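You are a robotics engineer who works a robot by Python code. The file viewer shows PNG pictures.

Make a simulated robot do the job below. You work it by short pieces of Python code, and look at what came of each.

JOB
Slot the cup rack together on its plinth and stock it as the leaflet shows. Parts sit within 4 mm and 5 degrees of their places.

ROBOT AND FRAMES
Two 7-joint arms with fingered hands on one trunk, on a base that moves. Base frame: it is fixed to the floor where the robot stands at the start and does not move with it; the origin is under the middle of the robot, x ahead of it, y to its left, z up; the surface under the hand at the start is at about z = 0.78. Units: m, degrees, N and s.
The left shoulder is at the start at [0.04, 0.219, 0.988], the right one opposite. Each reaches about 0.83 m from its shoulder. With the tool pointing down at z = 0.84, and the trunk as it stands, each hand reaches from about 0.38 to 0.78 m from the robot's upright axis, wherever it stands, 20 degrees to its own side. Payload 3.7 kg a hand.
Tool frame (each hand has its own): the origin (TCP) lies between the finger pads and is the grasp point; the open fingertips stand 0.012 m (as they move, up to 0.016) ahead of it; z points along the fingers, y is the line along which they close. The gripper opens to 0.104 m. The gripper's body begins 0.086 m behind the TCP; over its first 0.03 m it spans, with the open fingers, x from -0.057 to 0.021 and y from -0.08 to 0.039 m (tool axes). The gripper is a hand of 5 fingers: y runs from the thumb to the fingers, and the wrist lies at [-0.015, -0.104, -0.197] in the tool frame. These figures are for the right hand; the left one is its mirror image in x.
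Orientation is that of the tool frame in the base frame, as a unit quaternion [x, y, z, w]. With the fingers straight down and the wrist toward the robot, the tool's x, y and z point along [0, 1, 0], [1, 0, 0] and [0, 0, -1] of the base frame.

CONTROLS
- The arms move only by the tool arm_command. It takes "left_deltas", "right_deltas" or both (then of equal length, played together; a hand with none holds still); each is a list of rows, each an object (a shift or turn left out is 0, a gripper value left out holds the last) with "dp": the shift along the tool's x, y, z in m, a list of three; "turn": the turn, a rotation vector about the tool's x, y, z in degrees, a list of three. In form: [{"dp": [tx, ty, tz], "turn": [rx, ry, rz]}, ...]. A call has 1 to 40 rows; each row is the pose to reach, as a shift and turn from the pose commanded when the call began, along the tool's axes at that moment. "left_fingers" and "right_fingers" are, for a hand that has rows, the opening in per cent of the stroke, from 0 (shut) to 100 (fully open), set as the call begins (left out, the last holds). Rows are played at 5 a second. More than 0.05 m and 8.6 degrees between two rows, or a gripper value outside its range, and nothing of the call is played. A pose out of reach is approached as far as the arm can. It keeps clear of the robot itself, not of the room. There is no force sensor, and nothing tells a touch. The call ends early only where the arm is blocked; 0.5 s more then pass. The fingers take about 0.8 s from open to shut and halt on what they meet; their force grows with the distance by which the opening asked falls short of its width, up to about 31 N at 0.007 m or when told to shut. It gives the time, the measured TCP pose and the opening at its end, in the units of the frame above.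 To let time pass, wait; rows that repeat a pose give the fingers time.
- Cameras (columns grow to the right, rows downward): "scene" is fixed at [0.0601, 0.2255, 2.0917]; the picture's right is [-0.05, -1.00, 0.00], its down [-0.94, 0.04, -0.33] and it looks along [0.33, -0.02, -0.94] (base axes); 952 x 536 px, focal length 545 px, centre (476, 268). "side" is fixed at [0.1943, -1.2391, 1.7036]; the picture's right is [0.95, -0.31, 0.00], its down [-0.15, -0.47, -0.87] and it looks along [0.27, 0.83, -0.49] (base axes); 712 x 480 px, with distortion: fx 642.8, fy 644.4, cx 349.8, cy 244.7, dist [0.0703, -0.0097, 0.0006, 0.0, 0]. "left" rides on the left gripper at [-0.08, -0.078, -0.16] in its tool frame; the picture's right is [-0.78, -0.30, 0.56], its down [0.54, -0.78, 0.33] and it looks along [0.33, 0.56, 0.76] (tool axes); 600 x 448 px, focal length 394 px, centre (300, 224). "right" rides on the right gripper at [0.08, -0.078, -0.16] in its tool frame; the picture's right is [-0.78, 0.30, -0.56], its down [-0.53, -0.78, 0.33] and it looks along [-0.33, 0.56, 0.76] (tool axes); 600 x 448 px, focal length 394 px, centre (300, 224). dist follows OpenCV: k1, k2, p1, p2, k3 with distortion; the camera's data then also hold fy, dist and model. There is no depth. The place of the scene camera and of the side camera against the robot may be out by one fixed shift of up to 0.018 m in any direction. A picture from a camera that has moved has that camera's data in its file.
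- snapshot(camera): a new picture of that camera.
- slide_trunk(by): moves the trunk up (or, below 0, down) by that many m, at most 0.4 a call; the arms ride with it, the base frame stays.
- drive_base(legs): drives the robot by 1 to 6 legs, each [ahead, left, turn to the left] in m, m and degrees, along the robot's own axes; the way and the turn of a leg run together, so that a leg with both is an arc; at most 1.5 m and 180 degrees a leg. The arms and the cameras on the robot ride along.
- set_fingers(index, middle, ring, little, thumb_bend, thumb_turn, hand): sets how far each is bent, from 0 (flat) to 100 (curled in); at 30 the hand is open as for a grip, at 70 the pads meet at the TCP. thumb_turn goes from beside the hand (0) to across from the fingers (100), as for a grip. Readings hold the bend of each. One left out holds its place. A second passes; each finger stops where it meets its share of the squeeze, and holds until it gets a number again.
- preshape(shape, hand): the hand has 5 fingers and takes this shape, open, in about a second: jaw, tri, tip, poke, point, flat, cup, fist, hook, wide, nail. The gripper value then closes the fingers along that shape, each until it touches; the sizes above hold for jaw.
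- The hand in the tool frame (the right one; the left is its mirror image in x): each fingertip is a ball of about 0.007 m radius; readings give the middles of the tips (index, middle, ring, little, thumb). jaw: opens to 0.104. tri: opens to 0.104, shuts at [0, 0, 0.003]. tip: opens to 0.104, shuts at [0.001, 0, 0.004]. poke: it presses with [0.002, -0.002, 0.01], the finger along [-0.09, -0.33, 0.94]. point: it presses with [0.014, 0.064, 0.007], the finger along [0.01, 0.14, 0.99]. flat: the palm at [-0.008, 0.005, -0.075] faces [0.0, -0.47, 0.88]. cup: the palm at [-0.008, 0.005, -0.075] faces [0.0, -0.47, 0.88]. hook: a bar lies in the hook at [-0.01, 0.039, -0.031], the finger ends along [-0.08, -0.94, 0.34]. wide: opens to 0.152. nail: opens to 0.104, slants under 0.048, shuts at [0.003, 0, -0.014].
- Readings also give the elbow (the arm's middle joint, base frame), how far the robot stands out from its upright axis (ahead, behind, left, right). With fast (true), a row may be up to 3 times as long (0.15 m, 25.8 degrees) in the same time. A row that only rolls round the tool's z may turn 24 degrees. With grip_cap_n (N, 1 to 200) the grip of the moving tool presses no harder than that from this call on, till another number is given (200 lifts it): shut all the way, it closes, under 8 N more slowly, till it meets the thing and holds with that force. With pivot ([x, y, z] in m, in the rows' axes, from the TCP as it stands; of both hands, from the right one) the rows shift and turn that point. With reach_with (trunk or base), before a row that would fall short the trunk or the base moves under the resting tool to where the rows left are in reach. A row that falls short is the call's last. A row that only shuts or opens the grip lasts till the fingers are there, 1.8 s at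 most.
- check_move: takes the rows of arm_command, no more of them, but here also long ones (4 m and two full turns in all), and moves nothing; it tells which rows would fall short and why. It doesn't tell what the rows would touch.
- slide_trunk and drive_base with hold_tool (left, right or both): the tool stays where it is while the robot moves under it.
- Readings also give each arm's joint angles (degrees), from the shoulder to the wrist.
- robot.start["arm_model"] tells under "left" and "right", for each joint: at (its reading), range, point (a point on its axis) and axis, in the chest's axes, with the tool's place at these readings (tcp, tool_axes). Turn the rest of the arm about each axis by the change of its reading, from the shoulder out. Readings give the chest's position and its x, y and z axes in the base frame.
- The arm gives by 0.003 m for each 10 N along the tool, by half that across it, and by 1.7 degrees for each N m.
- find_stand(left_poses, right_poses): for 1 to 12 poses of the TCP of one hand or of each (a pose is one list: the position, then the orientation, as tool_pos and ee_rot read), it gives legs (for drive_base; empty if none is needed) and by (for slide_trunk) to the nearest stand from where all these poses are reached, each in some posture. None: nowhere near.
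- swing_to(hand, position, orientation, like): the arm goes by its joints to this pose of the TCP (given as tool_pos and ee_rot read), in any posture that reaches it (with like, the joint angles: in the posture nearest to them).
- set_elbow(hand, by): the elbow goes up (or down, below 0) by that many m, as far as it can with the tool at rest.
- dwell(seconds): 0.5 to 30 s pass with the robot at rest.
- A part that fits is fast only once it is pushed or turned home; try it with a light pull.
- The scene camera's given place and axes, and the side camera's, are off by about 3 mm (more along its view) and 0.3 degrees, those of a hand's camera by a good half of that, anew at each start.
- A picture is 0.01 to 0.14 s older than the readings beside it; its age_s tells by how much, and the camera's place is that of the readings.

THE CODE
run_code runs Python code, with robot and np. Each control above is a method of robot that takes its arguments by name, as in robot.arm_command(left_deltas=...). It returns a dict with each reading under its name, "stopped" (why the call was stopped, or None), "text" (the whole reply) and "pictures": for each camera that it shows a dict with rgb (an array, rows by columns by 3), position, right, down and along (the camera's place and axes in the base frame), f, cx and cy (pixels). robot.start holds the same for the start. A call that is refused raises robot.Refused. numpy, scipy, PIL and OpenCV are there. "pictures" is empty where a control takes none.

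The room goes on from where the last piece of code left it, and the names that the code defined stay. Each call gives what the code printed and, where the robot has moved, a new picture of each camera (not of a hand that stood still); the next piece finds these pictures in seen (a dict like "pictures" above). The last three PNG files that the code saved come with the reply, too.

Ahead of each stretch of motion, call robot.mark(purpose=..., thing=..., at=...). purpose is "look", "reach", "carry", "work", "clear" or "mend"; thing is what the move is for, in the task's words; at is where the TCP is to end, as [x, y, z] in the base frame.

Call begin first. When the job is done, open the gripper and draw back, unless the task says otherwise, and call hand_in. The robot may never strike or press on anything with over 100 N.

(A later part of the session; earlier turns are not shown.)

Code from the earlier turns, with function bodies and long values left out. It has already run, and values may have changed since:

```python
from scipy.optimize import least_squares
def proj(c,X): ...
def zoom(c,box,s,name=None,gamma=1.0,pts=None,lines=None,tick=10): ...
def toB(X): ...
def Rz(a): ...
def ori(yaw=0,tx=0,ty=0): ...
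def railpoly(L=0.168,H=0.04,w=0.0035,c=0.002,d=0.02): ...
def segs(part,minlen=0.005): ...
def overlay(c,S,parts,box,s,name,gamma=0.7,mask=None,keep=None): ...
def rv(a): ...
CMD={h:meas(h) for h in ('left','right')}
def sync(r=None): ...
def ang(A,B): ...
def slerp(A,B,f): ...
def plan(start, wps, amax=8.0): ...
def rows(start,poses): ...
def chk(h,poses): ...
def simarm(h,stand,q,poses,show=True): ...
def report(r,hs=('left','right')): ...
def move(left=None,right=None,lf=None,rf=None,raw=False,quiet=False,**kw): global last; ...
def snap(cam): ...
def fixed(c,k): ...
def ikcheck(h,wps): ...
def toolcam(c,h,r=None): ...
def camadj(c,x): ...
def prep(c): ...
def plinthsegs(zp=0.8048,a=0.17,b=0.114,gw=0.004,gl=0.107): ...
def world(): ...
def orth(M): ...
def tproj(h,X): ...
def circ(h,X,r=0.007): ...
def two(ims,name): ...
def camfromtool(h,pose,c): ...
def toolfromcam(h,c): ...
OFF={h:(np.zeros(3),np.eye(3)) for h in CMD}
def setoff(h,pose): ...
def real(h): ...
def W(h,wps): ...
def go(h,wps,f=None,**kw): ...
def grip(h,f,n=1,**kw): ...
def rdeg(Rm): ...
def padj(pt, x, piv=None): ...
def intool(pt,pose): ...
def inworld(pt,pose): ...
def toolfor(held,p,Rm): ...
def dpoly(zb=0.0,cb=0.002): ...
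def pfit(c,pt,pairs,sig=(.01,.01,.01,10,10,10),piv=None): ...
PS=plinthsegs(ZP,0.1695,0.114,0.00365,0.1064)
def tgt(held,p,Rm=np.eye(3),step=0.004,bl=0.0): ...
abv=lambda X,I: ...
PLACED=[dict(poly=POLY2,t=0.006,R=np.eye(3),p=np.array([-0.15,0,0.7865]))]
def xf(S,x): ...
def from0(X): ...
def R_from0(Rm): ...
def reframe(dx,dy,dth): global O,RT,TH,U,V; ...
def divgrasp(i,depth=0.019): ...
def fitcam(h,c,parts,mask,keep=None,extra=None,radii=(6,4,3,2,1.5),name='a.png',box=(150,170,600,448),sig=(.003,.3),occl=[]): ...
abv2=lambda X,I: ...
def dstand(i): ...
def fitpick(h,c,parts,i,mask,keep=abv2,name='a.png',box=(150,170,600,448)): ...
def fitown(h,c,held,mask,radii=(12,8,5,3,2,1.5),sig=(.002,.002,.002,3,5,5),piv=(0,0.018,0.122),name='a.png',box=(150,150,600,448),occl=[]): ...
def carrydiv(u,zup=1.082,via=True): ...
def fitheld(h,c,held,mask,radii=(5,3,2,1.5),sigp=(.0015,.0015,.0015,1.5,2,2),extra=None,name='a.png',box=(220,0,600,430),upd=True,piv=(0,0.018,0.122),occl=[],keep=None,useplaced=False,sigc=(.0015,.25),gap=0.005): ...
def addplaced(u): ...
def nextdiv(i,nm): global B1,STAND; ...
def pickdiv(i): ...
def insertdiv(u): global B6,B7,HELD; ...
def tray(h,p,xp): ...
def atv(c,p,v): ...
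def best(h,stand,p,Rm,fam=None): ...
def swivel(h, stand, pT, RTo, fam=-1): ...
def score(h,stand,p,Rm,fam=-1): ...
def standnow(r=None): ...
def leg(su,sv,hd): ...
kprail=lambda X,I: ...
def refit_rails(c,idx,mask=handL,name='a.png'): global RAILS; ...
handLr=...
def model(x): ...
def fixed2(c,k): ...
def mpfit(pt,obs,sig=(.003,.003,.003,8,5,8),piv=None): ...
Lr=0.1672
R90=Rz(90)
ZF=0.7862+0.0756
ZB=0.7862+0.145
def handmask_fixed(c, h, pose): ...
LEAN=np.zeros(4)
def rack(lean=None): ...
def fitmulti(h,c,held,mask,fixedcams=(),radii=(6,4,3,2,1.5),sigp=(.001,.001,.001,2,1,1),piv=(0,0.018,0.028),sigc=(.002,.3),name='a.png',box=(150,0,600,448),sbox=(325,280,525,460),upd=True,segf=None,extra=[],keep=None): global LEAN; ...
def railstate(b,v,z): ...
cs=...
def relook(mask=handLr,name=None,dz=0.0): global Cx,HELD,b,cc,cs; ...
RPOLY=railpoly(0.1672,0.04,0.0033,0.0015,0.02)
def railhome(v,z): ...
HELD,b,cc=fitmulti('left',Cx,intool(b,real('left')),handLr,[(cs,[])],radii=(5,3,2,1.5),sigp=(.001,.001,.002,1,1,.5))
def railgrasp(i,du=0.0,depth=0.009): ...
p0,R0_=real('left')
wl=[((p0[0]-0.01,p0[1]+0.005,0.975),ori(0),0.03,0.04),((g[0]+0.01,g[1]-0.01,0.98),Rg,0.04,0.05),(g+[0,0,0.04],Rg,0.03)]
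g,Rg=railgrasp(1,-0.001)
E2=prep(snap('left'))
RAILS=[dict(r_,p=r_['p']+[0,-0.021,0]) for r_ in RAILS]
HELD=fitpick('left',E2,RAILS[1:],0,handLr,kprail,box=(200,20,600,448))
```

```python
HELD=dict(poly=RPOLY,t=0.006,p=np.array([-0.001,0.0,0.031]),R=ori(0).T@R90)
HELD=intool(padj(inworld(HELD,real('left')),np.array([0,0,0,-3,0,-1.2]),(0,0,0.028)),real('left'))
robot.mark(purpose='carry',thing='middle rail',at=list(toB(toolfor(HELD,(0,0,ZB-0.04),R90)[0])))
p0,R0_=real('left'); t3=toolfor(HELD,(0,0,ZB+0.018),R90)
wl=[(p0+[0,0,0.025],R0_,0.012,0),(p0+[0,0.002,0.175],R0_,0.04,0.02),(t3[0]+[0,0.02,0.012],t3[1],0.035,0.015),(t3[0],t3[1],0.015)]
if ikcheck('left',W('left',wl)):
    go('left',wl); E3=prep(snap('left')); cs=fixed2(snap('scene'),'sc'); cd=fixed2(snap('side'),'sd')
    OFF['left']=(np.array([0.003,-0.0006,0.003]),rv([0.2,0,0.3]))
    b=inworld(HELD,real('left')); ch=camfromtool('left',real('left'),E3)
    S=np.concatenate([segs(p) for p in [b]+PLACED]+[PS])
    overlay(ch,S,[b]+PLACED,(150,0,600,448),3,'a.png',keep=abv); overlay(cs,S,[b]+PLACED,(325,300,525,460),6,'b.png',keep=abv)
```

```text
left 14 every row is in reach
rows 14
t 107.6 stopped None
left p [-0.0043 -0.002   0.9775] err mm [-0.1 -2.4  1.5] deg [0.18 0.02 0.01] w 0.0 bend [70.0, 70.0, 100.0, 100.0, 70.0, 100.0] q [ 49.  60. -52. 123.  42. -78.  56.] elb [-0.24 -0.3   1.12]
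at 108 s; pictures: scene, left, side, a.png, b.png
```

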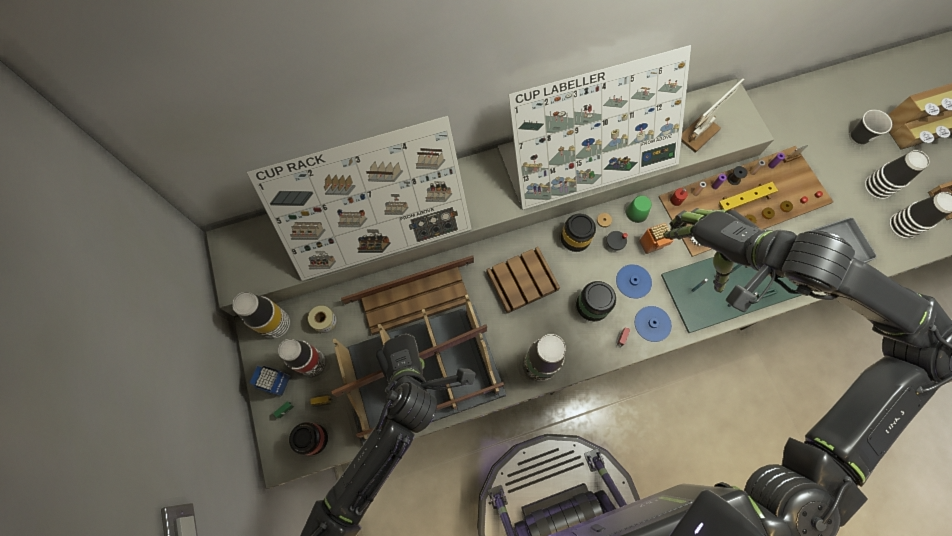

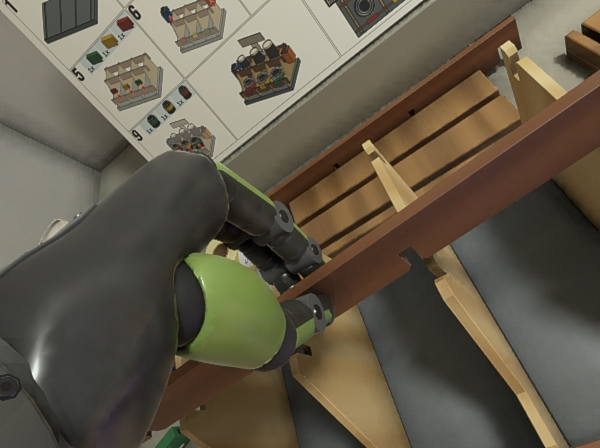

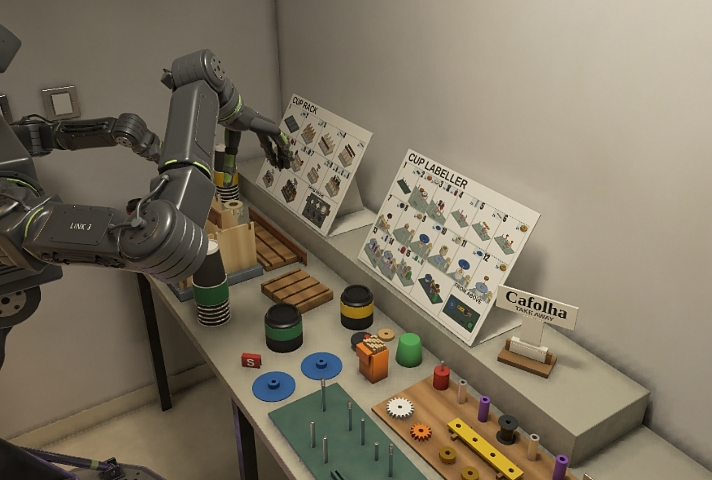

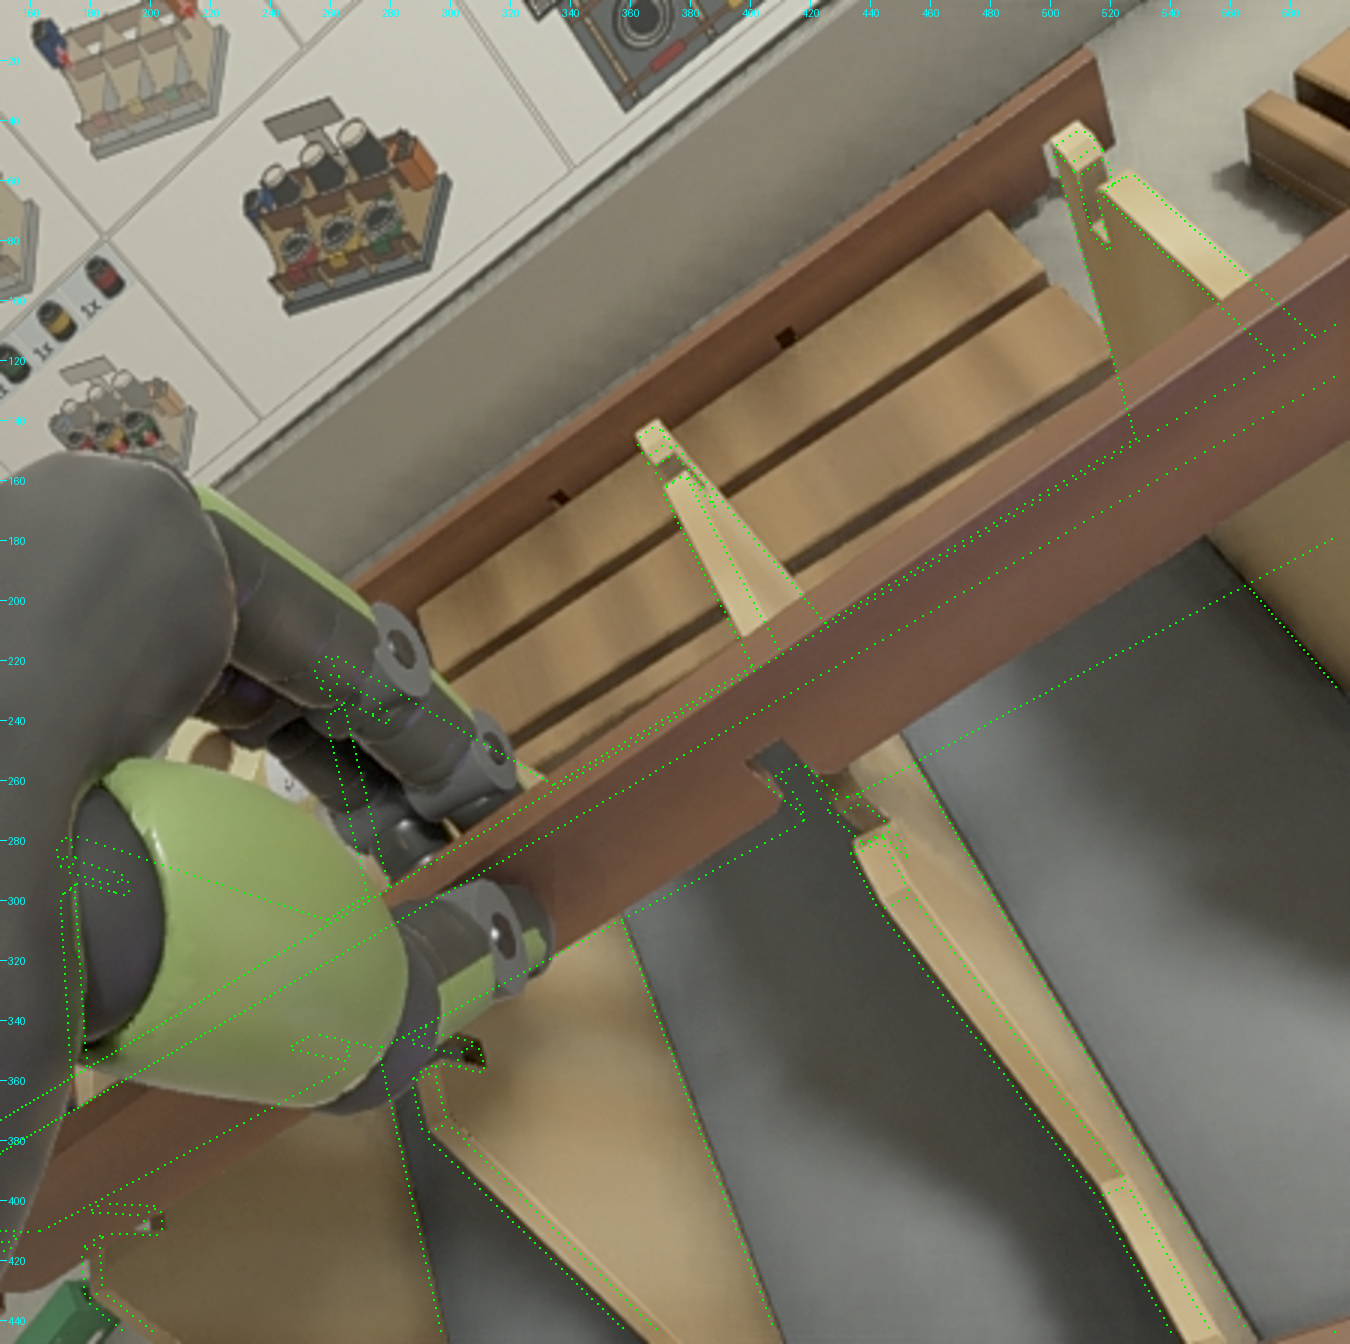

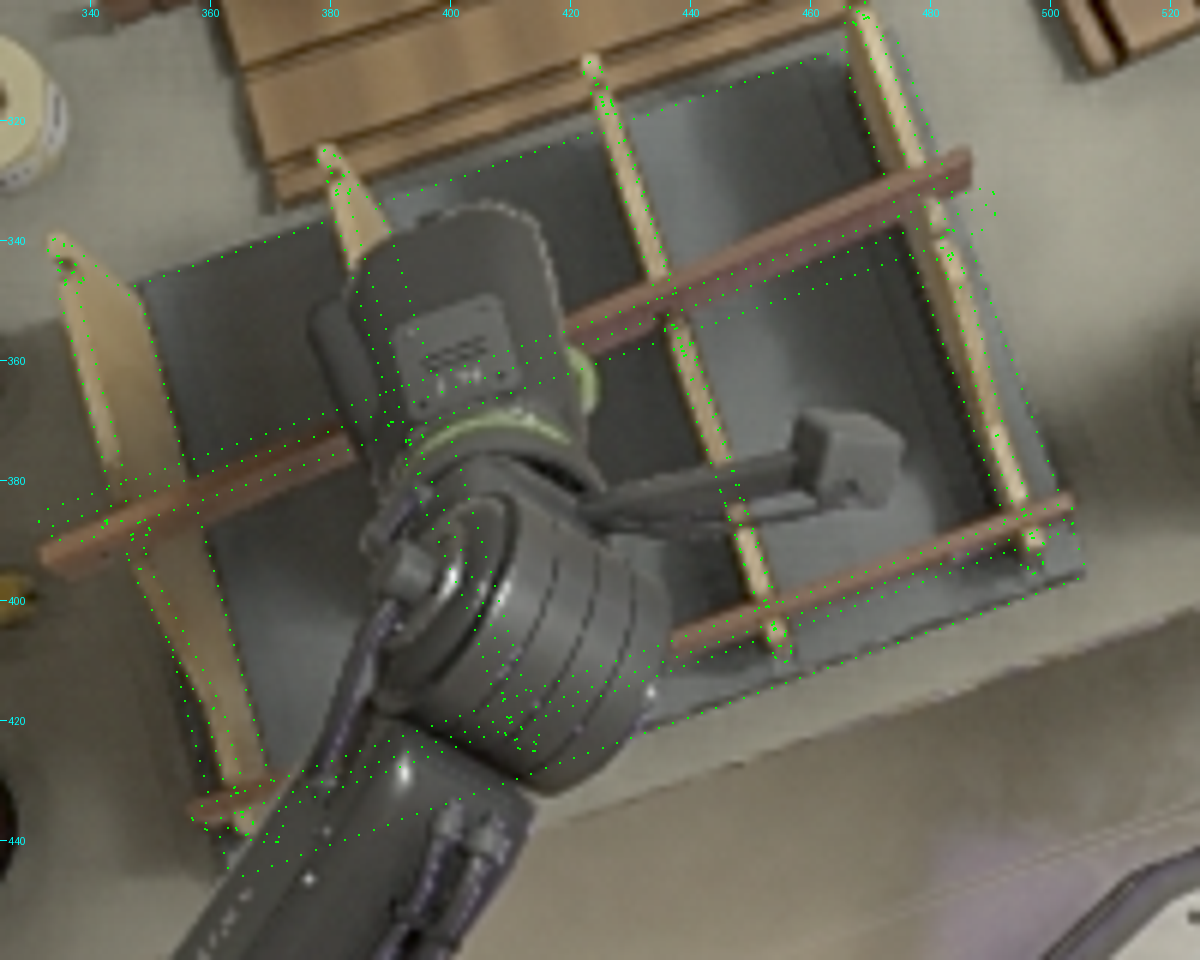

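```python
b=mpfit(inworld(HELD,real('left')),[(cs,(0,-Lr,.04),(486,325.7)),(cs,(0,Lr,.04),(331.7,391.7)),(ch,(-.003,-.0467,.02),(399,254)),(ch,(-.003,-.0533,.02),(411,246.7)),(ch,(-.003,-.0548,0),(422,259.5)),(ch,(-.003,-.0452,0),(409,268))],piv=(0,0,0.028))
HELD,b,cc=fitmulti('left',E3,intool(b,real('left')),handLr,[(cs,[])],radii=(6,4,3,2,1.5),sigp=(.001,.001,.002,3,2,1),piv=(0,0,0.028)); railstate(b,0,ZB)
```

```text
res [ 0.2  0.1  0.3  0.1  0.2 -0.1 -0.2  0.   1.3 -0.5 -1.4  0.6] [-0.0017  0.0043 -0.0041  1.3851  5.7807  5.4402]
n,med [(613, 0.26), (327, 0.22)]
slip [ 1.9 -0.1  1.5] [-1.84  2.03  1.23] sd cam [0.4 0.4 0.2] sd rot [0.22 0.24 0.13] lean [-0.08 -0.13  0.04  0.09]
off left [ 2.4 -2.2  3.6] [0.42 0.16 0.11]
rail [-4.6  2.3 15.1] [-0.26  8.16  6.58] notch mouths [(-2.1, -14.8, 36.4), (-7.1, 19.4, -6.1)]
at 108 s; pictures: a.png, b.png
```

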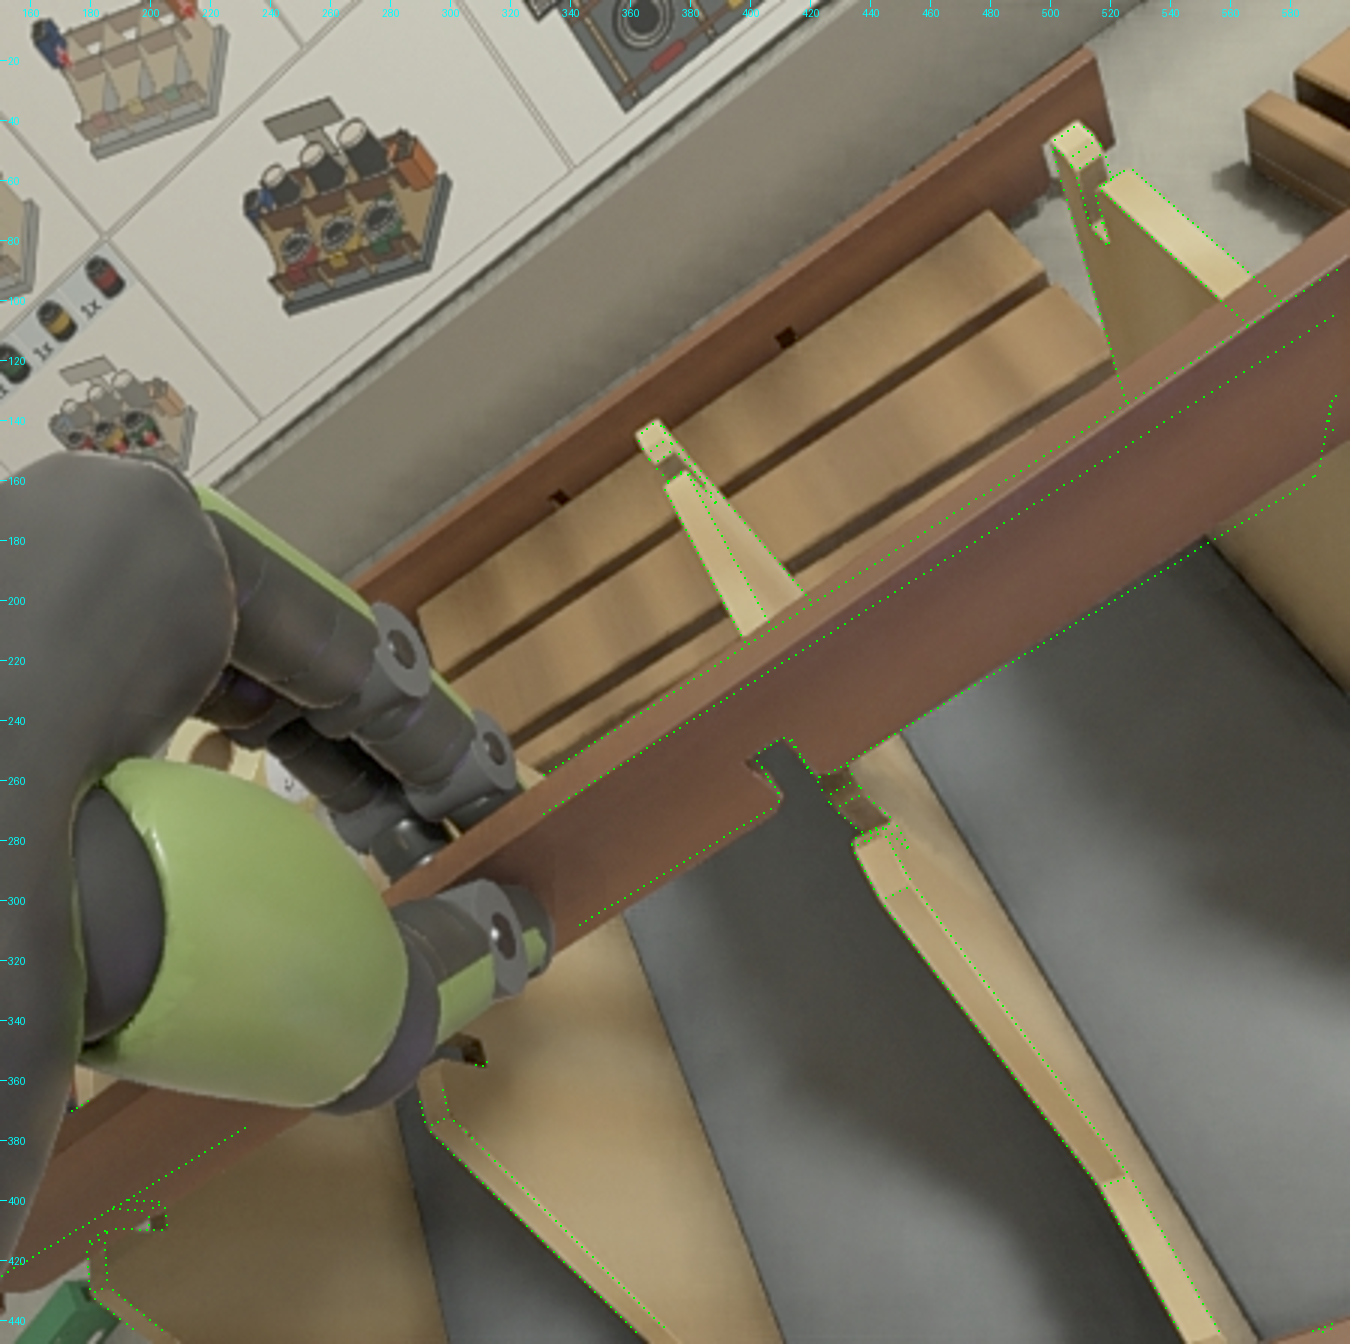

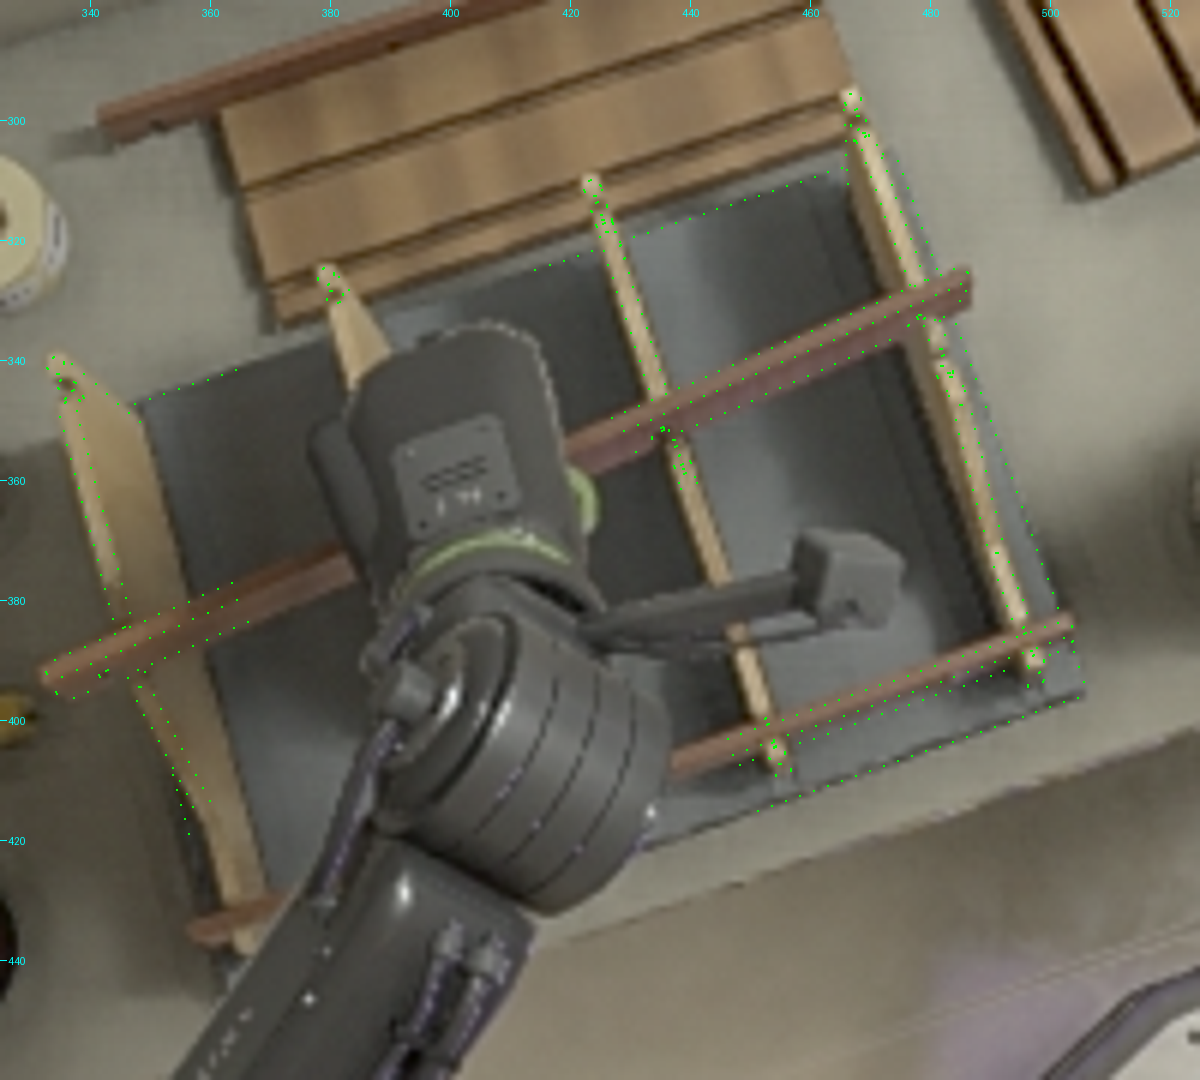

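```python
print(RPOLY); print(PLACED[0]['poly']); print([(p['p'],rdeg(p['R'])) for p in PLACED]); print(OFF,CMD, LEAN); print(HELD['p'],rdeg(HELD['R']))
print(handLr)
```

```text
[[-0.1672  0.    ]
 [-0.1548  0.    ]
 [-0.1533  0.0015]
 [-0.1533  0.02  ]
 [-0.1467  0.02  ]
 [-0.1467  0.0015]
 [-0.1452  0.    ]
 [-0.0548  0.    ]
 [-0.0533  0.0015]
 [-0.0533  0.02  ]
 [-0.0467  0.02  ]
 [-0.0467  0.0015]
 [-0.0452  0.    ]
 [ 0.0452  0.    ]
 [ 0.0467  0.0015]
 [ 0.0467  0.02  ]
 [ 0.0533  0.02  ]
 [ 0.0533  0.0015]
 [ 0.0548  0.    ]
 [ 0.1452  0.    ]
 [ 0.1467  0.0015]
 [ 0.1467  0.02  ]
 [ 0.1533  0.02  ]
 [ 0.1533  0.0015]
 [ 0.1548  0.    ]
 [ 0.1672  0.    ]
 [ 0.1672  0.04  ]
 [-0.1672  0.04  ]]
[[-0.1059  0.0057]
 [-0.1039  0.0037]
 [ 0.1039  0.0037]
 [ 0.1059  0.0057]
 [ 0.1059  0.145 ]
 [ 0.0996  0.145 ]
 [ 0.0976  0.143 ]
 [ 0.0976  0.125 ]
 [ 0.0908  0.125 ]
 [ 0.0908  0.143 ]
 [ 0.0888  0.145 ]
 [ 0.0054  0.145 ]
 [ 0.0034  0.143 ]
 [ 0.0034  0.125 ]
 [-0.0034  0.125 ]
 [-0.0034  0.143 ]
 [-0.0054  0.145 ]
 [-0.016   0.145 ]
 [-0.06    0.0756]
 [-0.0888  0.0756]
 [-0.0908  0.0736]
 [-0.0908  0.0556]
 [-0.0976  0.0556]
 [-0.0976  0.0736]
 [-0.0996  0.0756]
 [-0.1059  0.0756]]
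[(array([-0.15  ,  0.    ,  0.7865]), array([0., 0., 0.])), (array([-0.05  ,  0.    ,  0.7862]), array([0., 0., 0.])), (array([0.05  , 0.    , 0.7862]), array([0., 0., 0.])), (array([0.15  , 0.    , 0.7862]), array([0., 0., 0.])), (array([ 0.    , -0.0942,  0.8208]), array([ 0.,  0., 90.]))]
{'left': (array([ 0.0024, -0.0022,  0.0036]), array([[ 1.    , -0.002 ,  0.0028],
       [ 0.002 ,  1.    , -0.0074],
       [-0.0028,  0.0074,  1.    ]])), 'right': (array([0., 0., 0.]), array([[1., 0., 0.],
       [0., 1., 0.],
       [0., 0., 1.]]))} {'left': (array([-0.0042,  0.0004,  0.976 ]), array([[-0.9998, -0.0191, -0.0028],
       [-0.0192,  0.9987,  0.0473],
       [ 0.0019,  0.0473, -0.9989]])), 'right': (array([ 0.5046, -0.048 ,  1.2332]), array([[-0.9622, -0.2724,  0.0014],
       [-0.2724,  0.9622, -0.0014],
       [-0.001 , -0.0018, -1.    ]]))} [-0.0776 -0.134   0.0403  0.0887]
[0.0025 0.0023 0.0334] [-126.9  -115.95    5.02]
[[(0, 250), (150, 140), (230, 150), (300, 205), (330, 255), (330, 285), (342, 310), (338, 335), (300, 360), (265, 382), (175, 365), (140, 448), (0, 448)]]
at 108 s; pictures: none, as the robot has not moved
```

```python
E4=prep(snap('left')); cs=fixed2(snap('scene'),'sc'); cd=fixed2(snap('side'),'sd')
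zoom(E4,(0,0,600,448),2,'a.png',0.8,tick=50)
zoom(cs,(280,250,560,460),4,'b.png',0.8,tick=20)
zoom(cd,(0,0,712,480),2,'c.png',0.8,tick=50)
```

```text
at 108 s; pictures: a.png, b.png, c.png
```

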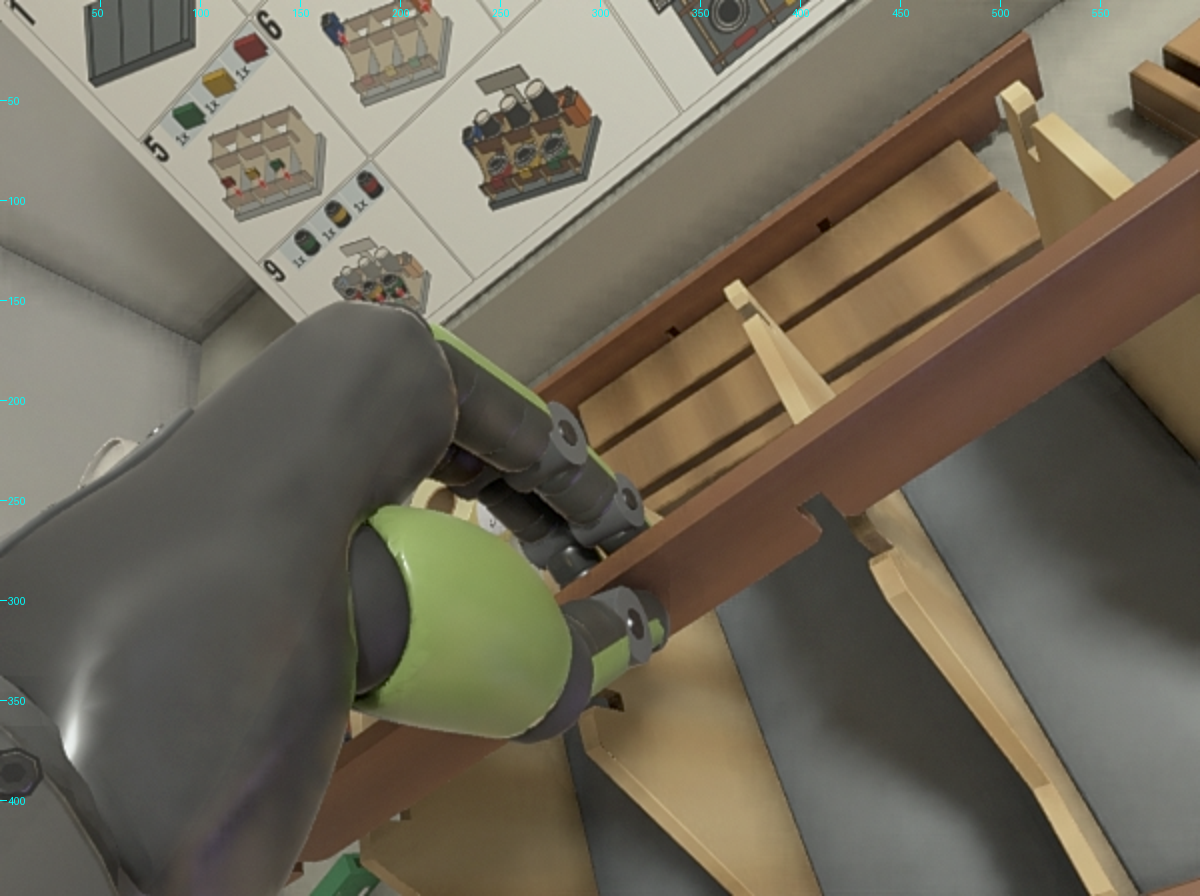

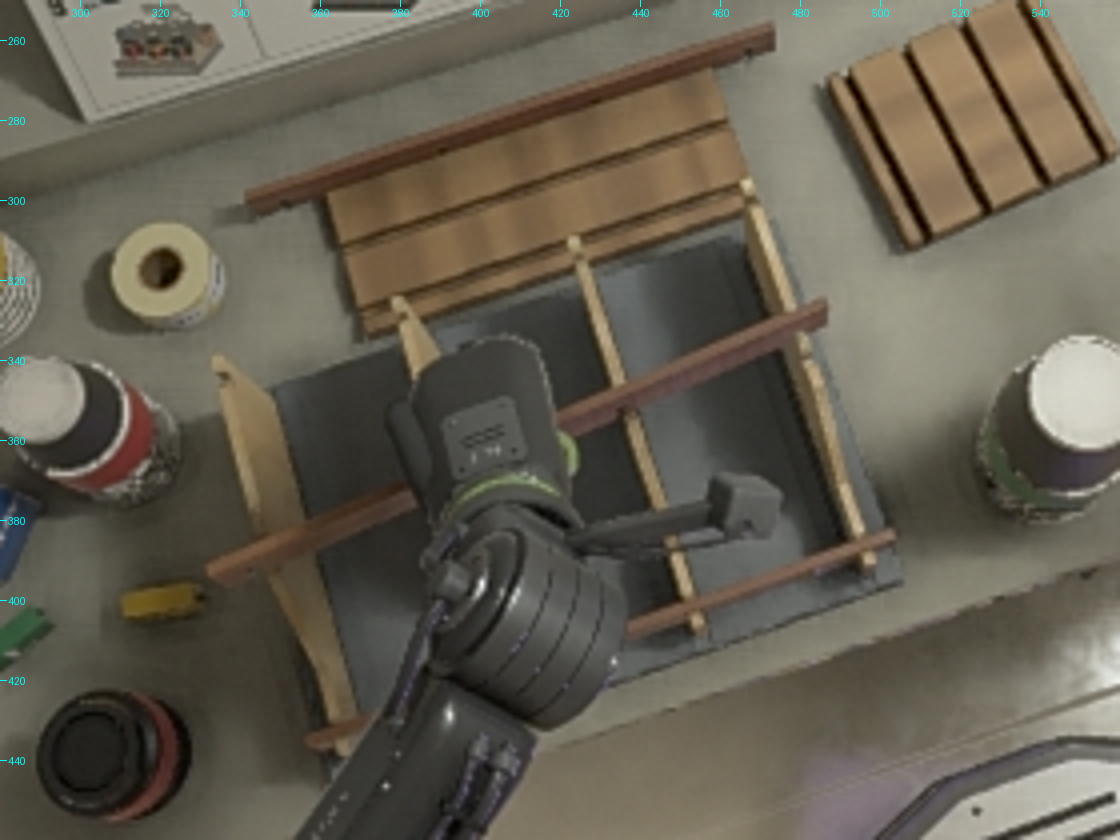

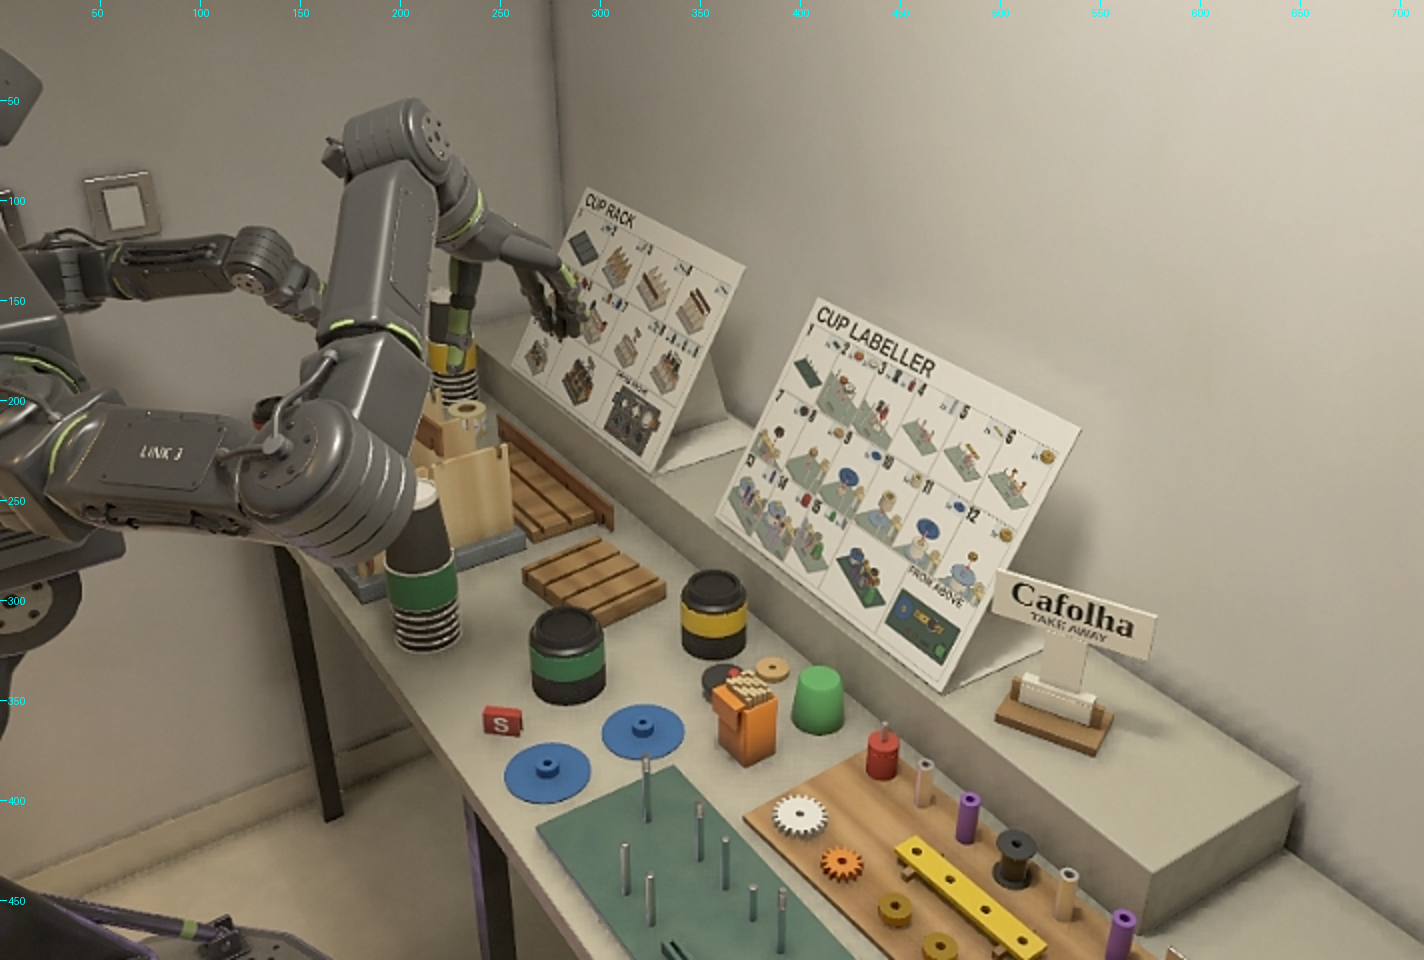

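```python
zoom(E4,(320,200,480,330),7,'a.png',0.6)
zoom(E4,(120,340,280,448),7,'b.png',0.6)
zoom(E4,(480,40,600,200),7,'c.png',0.6)
```

```text
at 108 s; pictures: a.png, b.png, c.png
```

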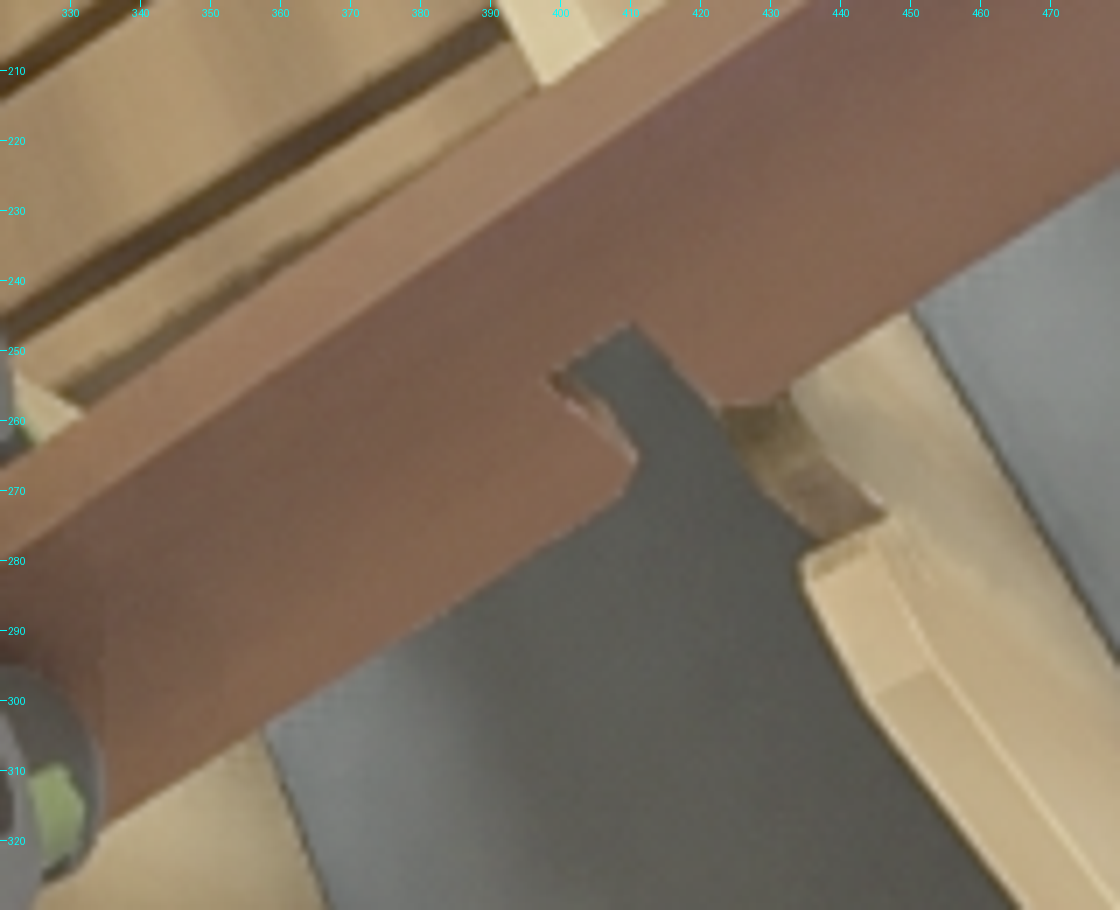

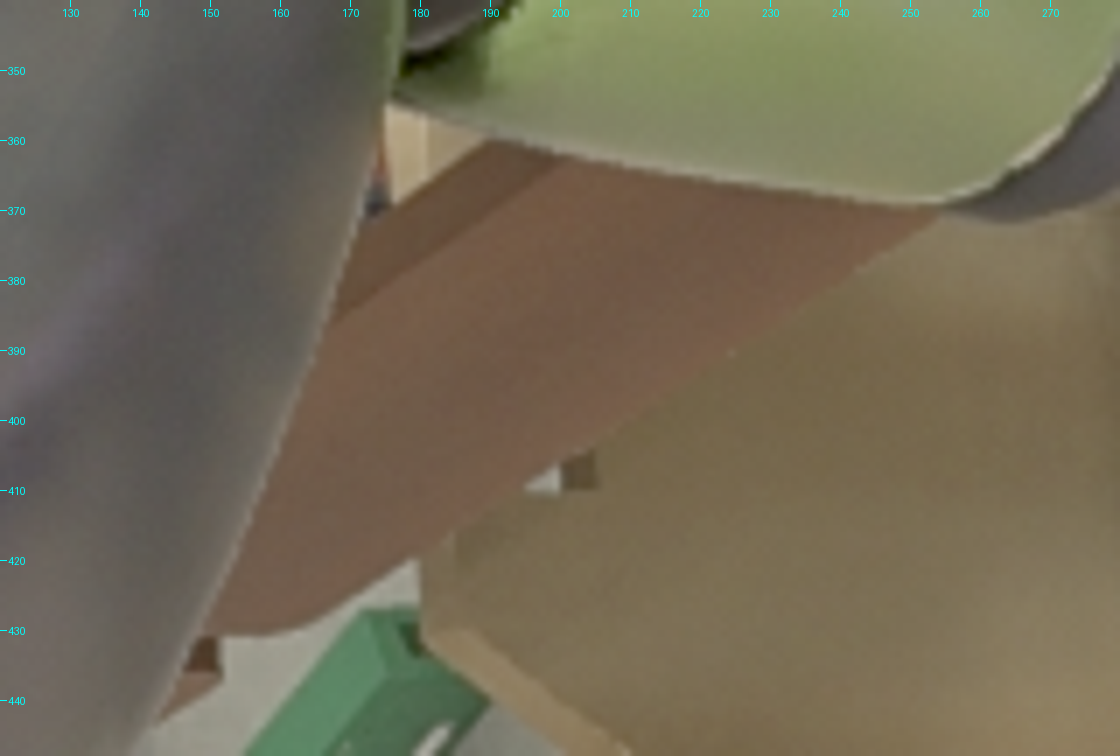

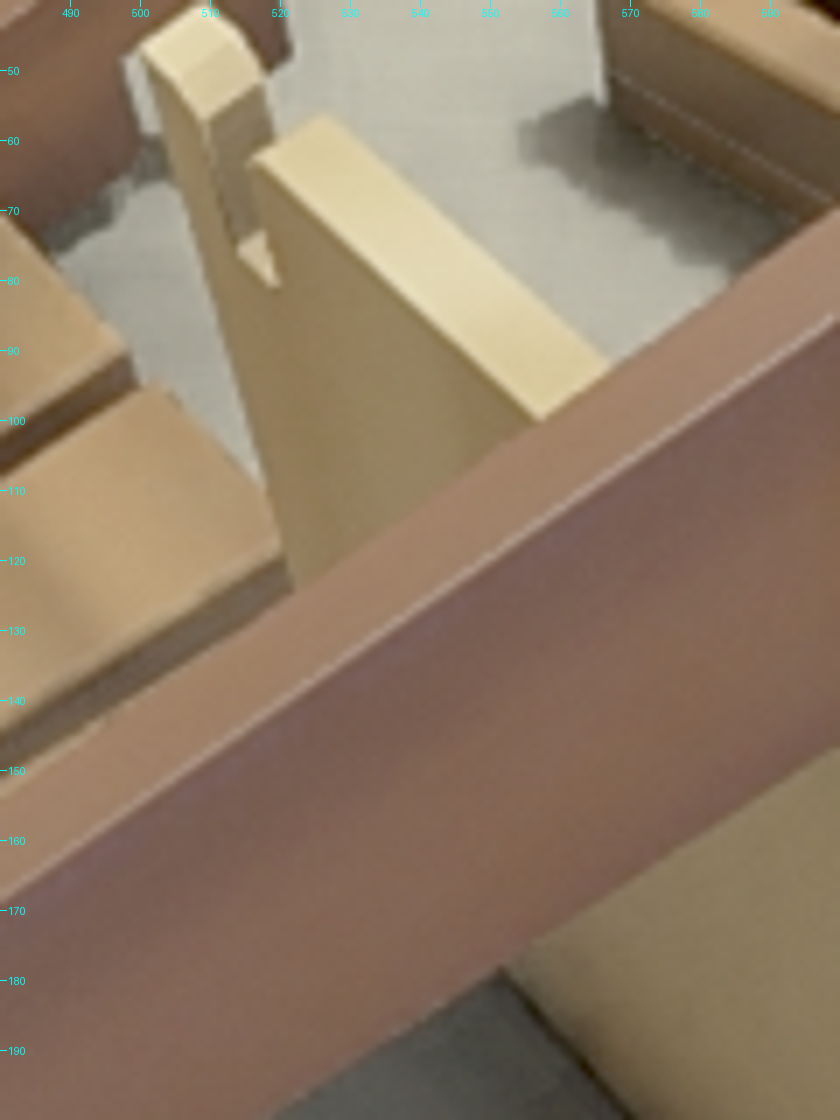

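```python
def lpfit(pt,lines,pts,sig=(.003,.003,.003,8,5,8),piv=None,verbose=True):
    sig=np.array(sig)
    def f(z):
        p=padj(pt,z*sig,piv); out=[]
        for c,a,b_,qs in lines:
            A,B=proj(c,toB(np.array([a,b_])@p['R'].T+p['p'])); t=(B-A)/np.linalg.norm(B-A); n=np.array([-t[1],t[0]])
            out.append((np.array(qs,float)-A)@n/0.5)
        for c,a,q in pts: out.append((proj(c,toB(np.array(a)@p['R'].T+p['p']))-q)/0.5)
        return np.r_[np.concatenate(out),z]
    s=least_squares(f,np.zeros(6)); sdv=np.sqrt(np.diag(np.linalg.inv(s.jac.T@s.jac)))*sig
    if verbose: print('res',np.round(s.fun[:-6]*0.5,1),'\nx',np.round(s.x*sig,4),'sd',np.round(sdv,4))
    return padj(pt,s.x*sig,piv)
cc=camfromtool('left',real('left'),E4)
b0=railhome(0,ZB); b0['p']=b0['p']+[0,0,0.058]; b0=padj(b0,np.array([0,0,0,0,0,5.]))
LN=[(cc,(.003,.05,.04),(.003,-.1,.04),[(332,259),(398,212.3),(557.3,100),(600,69.5),(190,359.7),(175,370)]),
    (cc,(-.003,.05,.04),(-.003,-.1,.04),[(320,279),(435.3,200),(480,168.5),(600,84.3),(200,362),(168,385.5)]),
    (cc,(-.003,.05,0),(-.003,-.1,0),[(335,318.5),(357.5,303.5),(433,256),(451,244),(551,178.5),(600,146.5),(254,370),(205,404),(180,419.5)])]
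PT=[(cc,(-.003,-.0467,.02),(398,253.8)),(cc,(-.003,-.0533,.02),(410.5,246.3)),(cs,(0,-Lr,.04),(486,325.7)),(cs,(0,Lr,.04),(331.7,391.7))]
b=lpfit(b0,LN,PT,sig=(.005,.005,.005,10,10,10),piv=(0,0,.03)); railstate(b,0,ZB)
overlay(cc,np.concatenate([segs(b)]+[segs(p) for p in rack()]),[b]+rack(),(120,40,600,448),3,'a.png',mask=handLr)
overlay(cs,np.concatenate([segs(b)]+[segs(p) for p in rack()]),[b]+rack(),(320,280,520,450),6,'b.png')
```

```text
res [ 0.1  0.1  0.4  0.1  0.4  0.1 -0.5  0.4  0.1 -0.6 -0.9  0.2 -0.2 -0.6  0.6  0.4 -0.2 -0.4 -1.   0.9  0.3  0.5 -0.2 -0.7 -0.2 -0.2 -0.1  0.3  0.4] 
x [-0.0037  0.004  -0.0086 -3.2092  0.1351 -0.1932] sd [0.0003 0.0007 0.0013 0.3562 0.3832 0.2349]
rail [-3.7  2.3  9.4] [-3.2   0.28  4.81] notch mouths [(-3.2, -10.2, 10.5), (-4.3, 14.9, 8.4)]
at 108 s; pictures: a.png, b.png
```

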